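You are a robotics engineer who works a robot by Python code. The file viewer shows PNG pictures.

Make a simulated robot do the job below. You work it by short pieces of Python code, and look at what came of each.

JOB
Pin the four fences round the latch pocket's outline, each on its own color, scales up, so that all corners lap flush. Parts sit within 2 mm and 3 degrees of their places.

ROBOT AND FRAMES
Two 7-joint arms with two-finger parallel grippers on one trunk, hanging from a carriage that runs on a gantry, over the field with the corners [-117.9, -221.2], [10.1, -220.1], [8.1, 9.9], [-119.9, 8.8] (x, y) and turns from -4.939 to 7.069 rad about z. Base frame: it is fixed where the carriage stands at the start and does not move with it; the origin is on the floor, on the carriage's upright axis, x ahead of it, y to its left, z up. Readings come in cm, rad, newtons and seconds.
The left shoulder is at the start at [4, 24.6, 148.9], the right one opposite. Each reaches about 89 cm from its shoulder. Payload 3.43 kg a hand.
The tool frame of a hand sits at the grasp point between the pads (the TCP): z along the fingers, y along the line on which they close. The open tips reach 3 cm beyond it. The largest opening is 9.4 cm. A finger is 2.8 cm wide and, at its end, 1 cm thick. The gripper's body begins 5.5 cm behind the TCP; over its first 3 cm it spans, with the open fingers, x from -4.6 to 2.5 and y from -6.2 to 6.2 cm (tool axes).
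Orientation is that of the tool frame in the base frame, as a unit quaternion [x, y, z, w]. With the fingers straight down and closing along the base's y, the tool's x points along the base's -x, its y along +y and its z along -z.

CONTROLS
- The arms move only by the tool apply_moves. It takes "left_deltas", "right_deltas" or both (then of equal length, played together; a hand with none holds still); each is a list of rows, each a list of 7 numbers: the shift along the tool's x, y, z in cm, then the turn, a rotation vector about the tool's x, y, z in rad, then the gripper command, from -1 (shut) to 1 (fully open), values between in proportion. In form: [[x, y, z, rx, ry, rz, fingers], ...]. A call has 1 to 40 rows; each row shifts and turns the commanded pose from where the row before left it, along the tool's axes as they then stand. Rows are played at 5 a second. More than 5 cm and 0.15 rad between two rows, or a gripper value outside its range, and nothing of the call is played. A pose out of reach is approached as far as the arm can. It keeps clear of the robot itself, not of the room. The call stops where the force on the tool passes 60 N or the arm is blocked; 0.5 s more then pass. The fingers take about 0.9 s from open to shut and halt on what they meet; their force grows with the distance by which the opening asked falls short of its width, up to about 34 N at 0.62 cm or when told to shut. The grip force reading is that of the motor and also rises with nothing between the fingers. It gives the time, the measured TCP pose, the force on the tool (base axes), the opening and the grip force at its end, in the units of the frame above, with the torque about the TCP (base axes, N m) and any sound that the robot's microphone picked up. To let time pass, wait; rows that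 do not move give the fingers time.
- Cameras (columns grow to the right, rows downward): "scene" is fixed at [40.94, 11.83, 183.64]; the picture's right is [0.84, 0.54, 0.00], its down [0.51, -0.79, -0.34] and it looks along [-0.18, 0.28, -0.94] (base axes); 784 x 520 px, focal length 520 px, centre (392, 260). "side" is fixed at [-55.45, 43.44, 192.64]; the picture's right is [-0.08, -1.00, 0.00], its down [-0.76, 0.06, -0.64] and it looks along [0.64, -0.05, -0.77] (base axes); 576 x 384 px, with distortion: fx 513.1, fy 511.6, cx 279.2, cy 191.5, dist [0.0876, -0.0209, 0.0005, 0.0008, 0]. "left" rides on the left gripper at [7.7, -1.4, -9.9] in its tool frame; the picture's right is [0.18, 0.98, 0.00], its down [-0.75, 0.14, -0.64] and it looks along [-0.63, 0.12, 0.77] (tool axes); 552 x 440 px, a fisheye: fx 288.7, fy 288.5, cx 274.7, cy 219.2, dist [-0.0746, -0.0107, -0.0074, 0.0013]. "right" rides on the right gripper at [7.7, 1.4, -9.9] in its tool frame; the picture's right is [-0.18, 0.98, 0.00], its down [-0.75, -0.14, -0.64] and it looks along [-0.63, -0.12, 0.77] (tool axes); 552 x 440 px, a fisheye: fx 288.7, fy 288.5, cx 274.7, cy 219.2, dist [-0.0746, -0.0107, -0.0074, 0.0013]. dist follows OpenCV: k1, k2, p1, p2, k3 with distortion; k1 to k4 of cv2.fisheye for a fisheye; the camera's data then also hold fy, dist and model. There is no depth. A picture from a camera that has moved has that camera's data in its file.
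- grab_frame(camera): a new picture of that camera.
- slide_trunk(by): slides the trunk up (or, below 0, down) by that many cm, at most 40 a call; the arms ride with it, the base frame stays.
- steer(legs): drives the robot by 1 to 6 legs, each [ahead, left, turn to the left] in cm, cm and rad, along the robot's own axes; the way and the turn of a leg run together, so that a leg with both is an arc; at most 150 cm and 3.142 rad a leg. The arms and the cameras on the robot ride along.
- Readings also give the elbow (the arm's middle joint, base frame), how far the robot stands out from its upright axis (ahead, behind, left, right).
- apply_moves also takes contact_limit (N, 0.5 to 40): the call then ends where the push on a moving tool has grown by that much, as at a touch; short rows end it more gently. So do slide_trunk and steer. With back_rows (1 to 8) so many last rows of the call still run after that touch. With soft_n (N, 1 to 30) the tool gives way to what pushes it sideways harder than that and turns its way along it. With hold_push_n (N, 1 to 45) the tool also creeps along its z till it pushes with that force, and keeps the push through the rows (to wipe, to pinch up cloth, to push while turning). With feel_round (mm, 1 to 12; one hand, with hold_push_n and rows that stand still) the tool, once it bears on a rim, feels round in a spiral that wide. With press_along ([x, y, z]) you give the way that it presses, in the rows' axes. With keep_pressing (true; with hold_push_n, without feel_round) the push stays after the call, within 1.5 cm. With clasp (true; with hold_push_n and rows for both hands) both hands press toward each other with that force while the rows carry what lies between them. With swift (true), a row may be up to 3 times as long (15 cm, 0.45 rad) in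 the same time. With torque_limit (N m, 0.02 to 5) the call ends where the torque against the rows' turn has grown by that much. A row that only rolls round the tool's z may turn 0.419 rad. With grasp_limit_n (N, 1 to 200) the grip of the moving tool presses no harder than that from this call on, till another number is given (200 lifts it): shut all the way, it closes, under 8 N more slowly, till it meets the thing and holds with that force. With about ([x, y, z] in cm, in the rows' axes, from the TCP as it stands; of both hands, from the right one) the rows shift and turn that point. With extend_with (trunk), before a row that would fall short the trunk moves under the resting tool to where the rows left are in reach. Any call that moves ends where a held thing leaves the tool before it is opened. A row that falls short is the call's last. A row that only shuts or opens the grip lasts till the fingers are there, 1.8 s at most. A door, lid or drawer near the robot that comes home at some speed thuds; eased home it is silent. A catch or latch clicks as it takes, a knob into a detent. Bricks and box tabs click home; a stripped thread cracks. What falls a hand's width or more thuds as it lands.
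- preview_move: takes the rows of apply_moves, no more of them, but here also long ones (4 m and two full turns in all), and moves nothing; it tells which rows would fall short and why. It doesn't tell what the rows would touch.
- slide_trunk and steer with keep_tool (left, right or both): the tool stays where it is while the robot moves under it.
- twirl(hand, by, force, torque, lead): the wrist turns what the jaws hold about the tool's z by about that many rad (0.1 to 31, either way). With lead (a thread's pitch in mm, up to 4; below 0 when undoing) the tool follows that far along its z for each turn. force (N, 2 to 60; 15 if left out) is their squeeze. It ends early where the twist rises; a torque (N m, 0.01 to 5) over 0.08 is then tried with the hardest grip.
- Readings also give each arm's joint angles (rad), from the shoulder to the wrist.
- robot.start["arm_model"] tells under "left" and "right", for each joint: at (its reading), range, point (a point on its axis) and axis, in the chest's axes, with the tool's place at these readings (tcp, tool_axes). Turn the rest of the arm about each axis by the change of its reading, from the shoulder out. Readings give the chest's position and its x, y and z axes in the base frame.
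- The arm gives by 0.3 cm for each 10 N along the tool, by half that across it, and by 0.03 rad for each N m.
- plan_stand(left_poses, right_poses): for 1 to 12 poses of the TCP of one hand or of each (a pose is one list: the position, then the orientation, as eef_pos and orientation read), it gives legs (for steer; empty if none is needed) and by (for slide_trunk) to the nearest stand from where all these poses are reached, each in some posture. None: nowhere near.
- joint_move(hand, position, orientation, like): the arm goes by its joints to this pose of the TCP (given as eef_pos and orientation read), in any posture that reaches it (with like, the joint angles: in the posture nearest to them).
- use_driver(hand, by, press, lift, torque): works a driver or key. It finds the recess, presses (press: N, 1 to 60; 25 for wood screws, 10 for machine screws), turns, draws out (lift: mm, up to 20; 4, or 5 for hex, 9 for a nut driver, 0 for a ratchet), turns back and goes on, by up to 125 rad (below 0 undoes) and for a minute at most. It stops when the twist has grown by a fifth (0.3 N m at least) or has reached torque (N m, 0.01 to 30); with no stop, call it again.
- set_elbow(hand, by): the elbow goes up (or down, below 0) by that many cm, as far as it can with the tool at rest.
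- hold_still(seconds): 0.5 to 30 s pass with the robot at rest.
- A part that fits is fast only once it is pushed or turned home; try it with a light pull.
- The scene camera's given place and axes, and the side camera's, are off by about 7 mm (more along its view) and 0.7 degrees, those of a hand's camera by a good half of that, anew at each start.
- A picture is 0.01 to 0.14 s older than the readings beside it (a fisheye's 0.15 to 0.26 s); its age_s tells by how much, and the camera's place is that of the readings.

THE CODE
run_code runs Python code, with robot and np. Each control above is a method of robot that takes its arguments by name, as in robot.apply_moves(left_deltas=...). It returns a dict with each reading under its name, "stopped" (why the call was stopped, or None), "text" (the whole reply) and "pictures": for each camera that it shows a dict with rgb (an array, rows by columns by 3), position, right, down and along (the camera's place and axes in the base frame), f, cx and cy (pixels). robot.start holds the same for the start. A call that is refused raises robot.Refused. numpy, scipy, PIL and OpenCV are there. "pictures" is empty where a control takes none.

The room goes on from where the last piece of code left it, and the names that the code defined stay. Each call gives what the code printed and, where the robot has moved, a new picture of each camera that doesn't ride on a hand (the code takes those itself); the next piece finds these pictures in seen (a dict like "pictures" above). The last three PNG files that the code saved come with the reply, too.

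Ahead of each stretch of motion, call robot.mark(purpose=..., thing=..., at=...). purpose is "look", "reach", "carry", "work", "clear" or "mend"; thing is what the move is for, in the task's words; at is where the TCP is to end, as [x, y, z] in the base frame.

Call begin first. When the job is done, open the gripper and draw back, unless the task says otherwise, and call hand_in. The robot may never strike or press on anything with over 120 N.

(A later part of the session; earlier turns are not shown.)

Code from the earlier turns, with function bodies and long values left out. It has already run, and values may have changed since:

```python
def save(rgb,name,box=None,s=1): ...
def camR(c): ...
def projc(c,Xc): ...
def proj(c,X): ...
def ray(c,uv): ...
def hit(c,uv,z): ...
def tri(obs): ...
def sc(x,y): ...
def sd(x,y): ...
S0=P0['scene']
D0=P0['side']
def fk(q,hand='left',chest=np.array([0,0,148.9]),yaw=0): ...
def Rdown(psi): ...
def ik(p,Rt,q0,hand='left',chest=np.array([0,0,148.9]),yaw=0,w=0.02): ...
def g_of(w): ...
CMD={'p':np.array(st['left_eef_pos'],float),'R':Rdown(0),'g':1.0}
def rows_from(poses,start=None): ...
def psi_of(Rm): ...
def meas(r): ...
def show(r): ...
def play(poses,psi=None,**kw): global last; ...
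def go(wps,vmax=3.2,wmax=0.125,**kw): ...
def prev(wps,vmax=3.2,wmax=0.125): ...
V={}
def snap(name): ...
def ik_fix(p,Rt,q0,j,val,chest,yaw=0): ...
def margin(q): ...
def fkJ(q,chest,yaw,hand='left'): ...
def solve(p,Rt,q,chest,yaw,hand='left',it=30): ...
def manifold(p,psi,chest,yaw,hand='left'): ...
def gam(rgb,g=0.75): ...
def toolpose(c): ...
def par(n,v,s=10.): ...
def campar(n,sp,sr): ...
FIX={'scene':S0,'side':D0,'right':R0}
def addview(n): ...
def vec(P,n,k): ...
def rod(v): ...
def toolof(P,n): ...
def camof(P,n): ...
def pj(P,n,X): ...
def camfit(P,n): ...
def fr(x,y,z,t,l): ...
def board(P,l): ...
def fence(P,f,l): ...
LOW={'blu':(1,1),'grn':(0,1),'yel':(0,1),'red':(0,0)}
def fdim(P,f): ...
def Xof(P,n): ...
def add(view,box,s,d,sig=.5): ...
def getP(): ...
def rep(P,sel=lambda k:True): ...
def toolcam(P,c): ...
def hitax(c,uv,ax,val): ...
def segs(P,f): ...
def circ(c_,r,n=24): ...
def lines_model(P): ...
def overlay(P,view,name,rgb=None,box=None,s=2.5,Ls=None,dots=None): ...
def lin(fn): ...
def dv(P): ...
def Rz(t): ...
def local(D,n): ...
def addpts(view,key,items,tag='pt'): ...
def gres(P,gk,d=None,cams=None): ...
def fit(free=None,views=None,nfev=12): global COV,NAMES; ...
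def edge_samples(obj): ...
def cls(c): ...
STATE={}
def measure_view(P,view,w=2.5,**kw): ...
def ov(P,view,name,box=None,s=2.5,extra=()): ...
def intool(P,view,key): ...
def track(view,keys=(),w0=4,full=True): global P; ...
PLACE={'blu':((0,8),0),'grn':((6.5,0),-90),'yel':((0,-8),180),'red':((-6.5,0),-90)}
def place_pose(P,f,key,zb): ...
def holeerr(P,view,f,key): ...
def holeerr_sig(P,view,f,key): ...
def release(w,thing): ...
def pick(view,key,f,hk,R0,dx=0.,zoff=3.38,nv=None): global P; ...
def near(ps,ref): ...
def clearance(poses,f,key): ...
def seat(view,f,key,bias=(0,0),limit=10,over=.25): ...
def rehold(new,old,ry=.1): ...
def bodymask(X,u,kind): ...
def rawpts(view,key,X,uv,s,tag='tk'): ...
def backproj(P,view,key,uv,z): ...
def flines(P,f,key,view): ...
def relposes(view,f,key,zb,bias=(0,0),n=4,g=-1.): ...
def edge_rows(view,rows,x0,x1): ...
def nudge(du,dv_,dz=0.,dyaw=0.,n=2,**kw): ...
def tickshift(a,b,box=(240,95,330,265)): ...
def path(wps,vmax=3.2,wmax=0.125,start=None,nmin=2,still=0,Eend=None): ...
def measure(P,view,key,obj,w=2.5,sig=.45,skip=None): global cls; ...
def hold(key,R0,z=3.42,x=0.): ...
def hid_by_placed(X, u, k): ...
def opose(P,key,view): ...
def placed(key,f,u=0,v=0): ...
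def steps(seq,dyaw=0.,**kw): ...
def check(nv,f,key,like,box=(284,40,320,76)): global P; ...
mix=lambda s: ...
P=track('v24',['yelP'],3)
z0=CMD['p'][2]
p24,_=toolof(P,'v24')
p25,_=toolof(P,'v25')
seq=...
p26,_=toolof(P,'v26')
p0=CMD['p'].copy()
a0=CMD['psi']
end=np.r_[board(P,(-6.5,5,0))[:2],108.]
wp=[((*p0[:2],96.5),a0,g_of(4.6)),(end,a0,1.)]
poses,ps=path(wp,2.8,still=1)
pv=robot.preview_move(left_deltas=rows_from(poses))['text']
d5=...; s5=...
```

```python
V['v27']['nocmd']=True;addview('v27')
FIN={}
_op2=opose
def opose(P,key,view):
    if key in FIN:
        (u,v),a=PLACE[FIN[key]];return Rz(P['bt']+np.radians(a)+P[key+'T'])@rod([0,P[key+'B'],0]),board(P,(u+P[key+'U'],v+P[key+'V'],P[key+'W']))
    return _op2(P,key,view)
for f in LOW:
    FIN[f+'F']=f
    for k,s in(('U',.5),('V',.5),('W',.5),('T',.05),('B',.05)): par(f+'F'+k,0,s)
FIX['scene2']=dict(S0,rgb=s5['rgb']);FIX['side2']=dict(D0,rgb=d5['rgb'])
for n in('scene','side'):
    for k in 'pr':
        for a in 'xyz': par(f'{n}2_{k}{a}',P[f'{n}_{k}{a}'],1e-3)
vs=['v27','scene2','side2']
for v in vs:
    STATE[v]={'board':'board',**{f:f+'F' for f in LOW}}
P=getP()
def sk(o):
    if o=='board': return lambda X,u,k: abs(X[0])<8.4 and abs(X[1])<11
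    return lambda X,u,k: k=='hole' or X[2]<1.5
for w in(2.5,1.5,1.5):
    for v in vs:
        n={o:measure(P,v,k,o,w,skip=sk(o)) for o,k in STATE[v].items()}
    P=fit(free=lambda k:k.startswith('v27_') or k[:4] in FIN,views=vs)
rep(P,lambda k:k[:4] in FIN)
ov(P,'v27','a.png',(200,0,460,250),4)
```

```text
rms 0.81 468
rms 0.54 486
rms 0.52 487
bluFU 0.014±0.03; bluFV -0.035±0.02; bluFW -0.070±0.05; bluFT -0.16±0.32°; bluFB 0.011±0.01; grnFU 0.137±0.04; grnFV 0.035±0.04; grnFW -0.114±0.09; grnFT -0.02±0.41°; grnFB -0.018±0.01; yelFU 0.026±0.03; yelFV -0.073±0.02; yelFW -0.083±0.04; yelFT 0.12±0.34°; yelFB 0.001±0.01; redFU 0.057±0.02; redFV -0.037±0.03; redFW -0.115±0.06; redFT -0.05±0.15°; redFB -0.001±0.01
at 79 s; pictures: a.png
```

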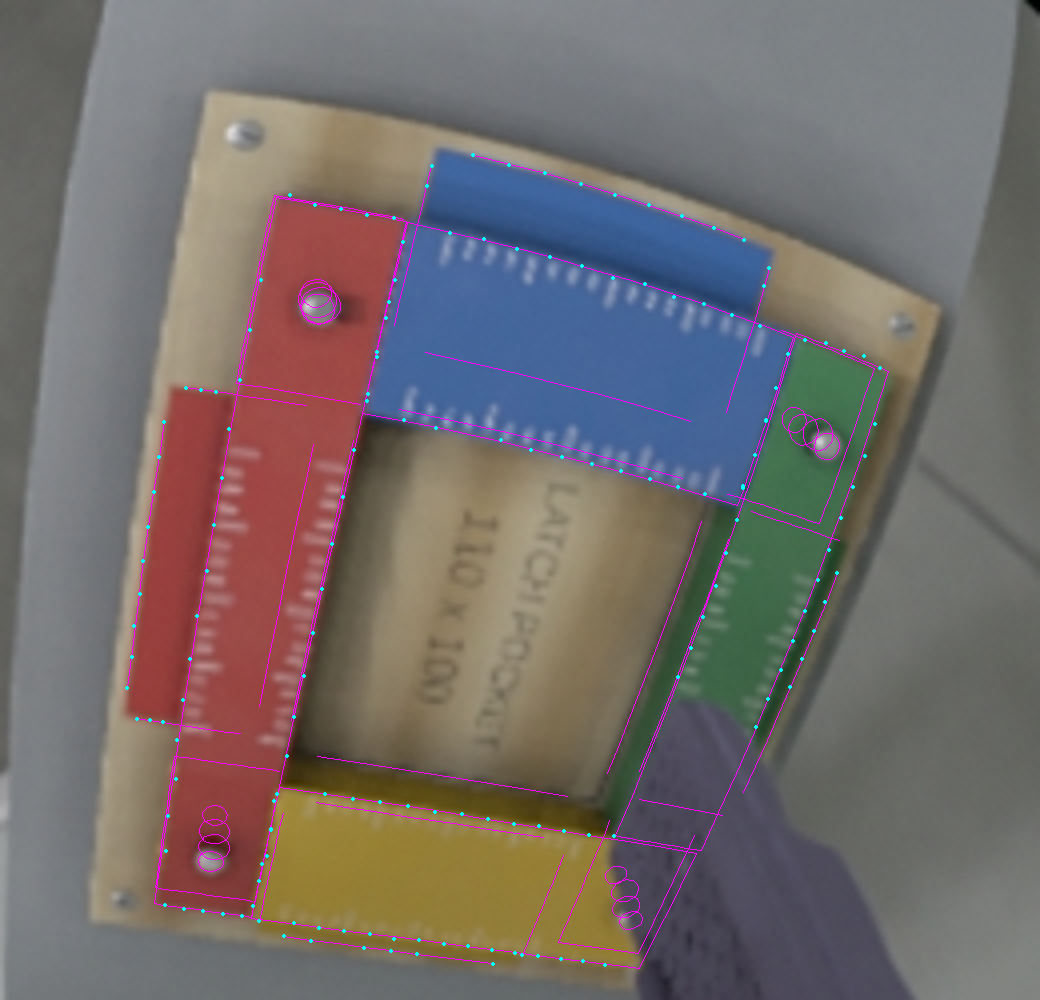

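Request:
hand_in()

```text
Handed in.
```

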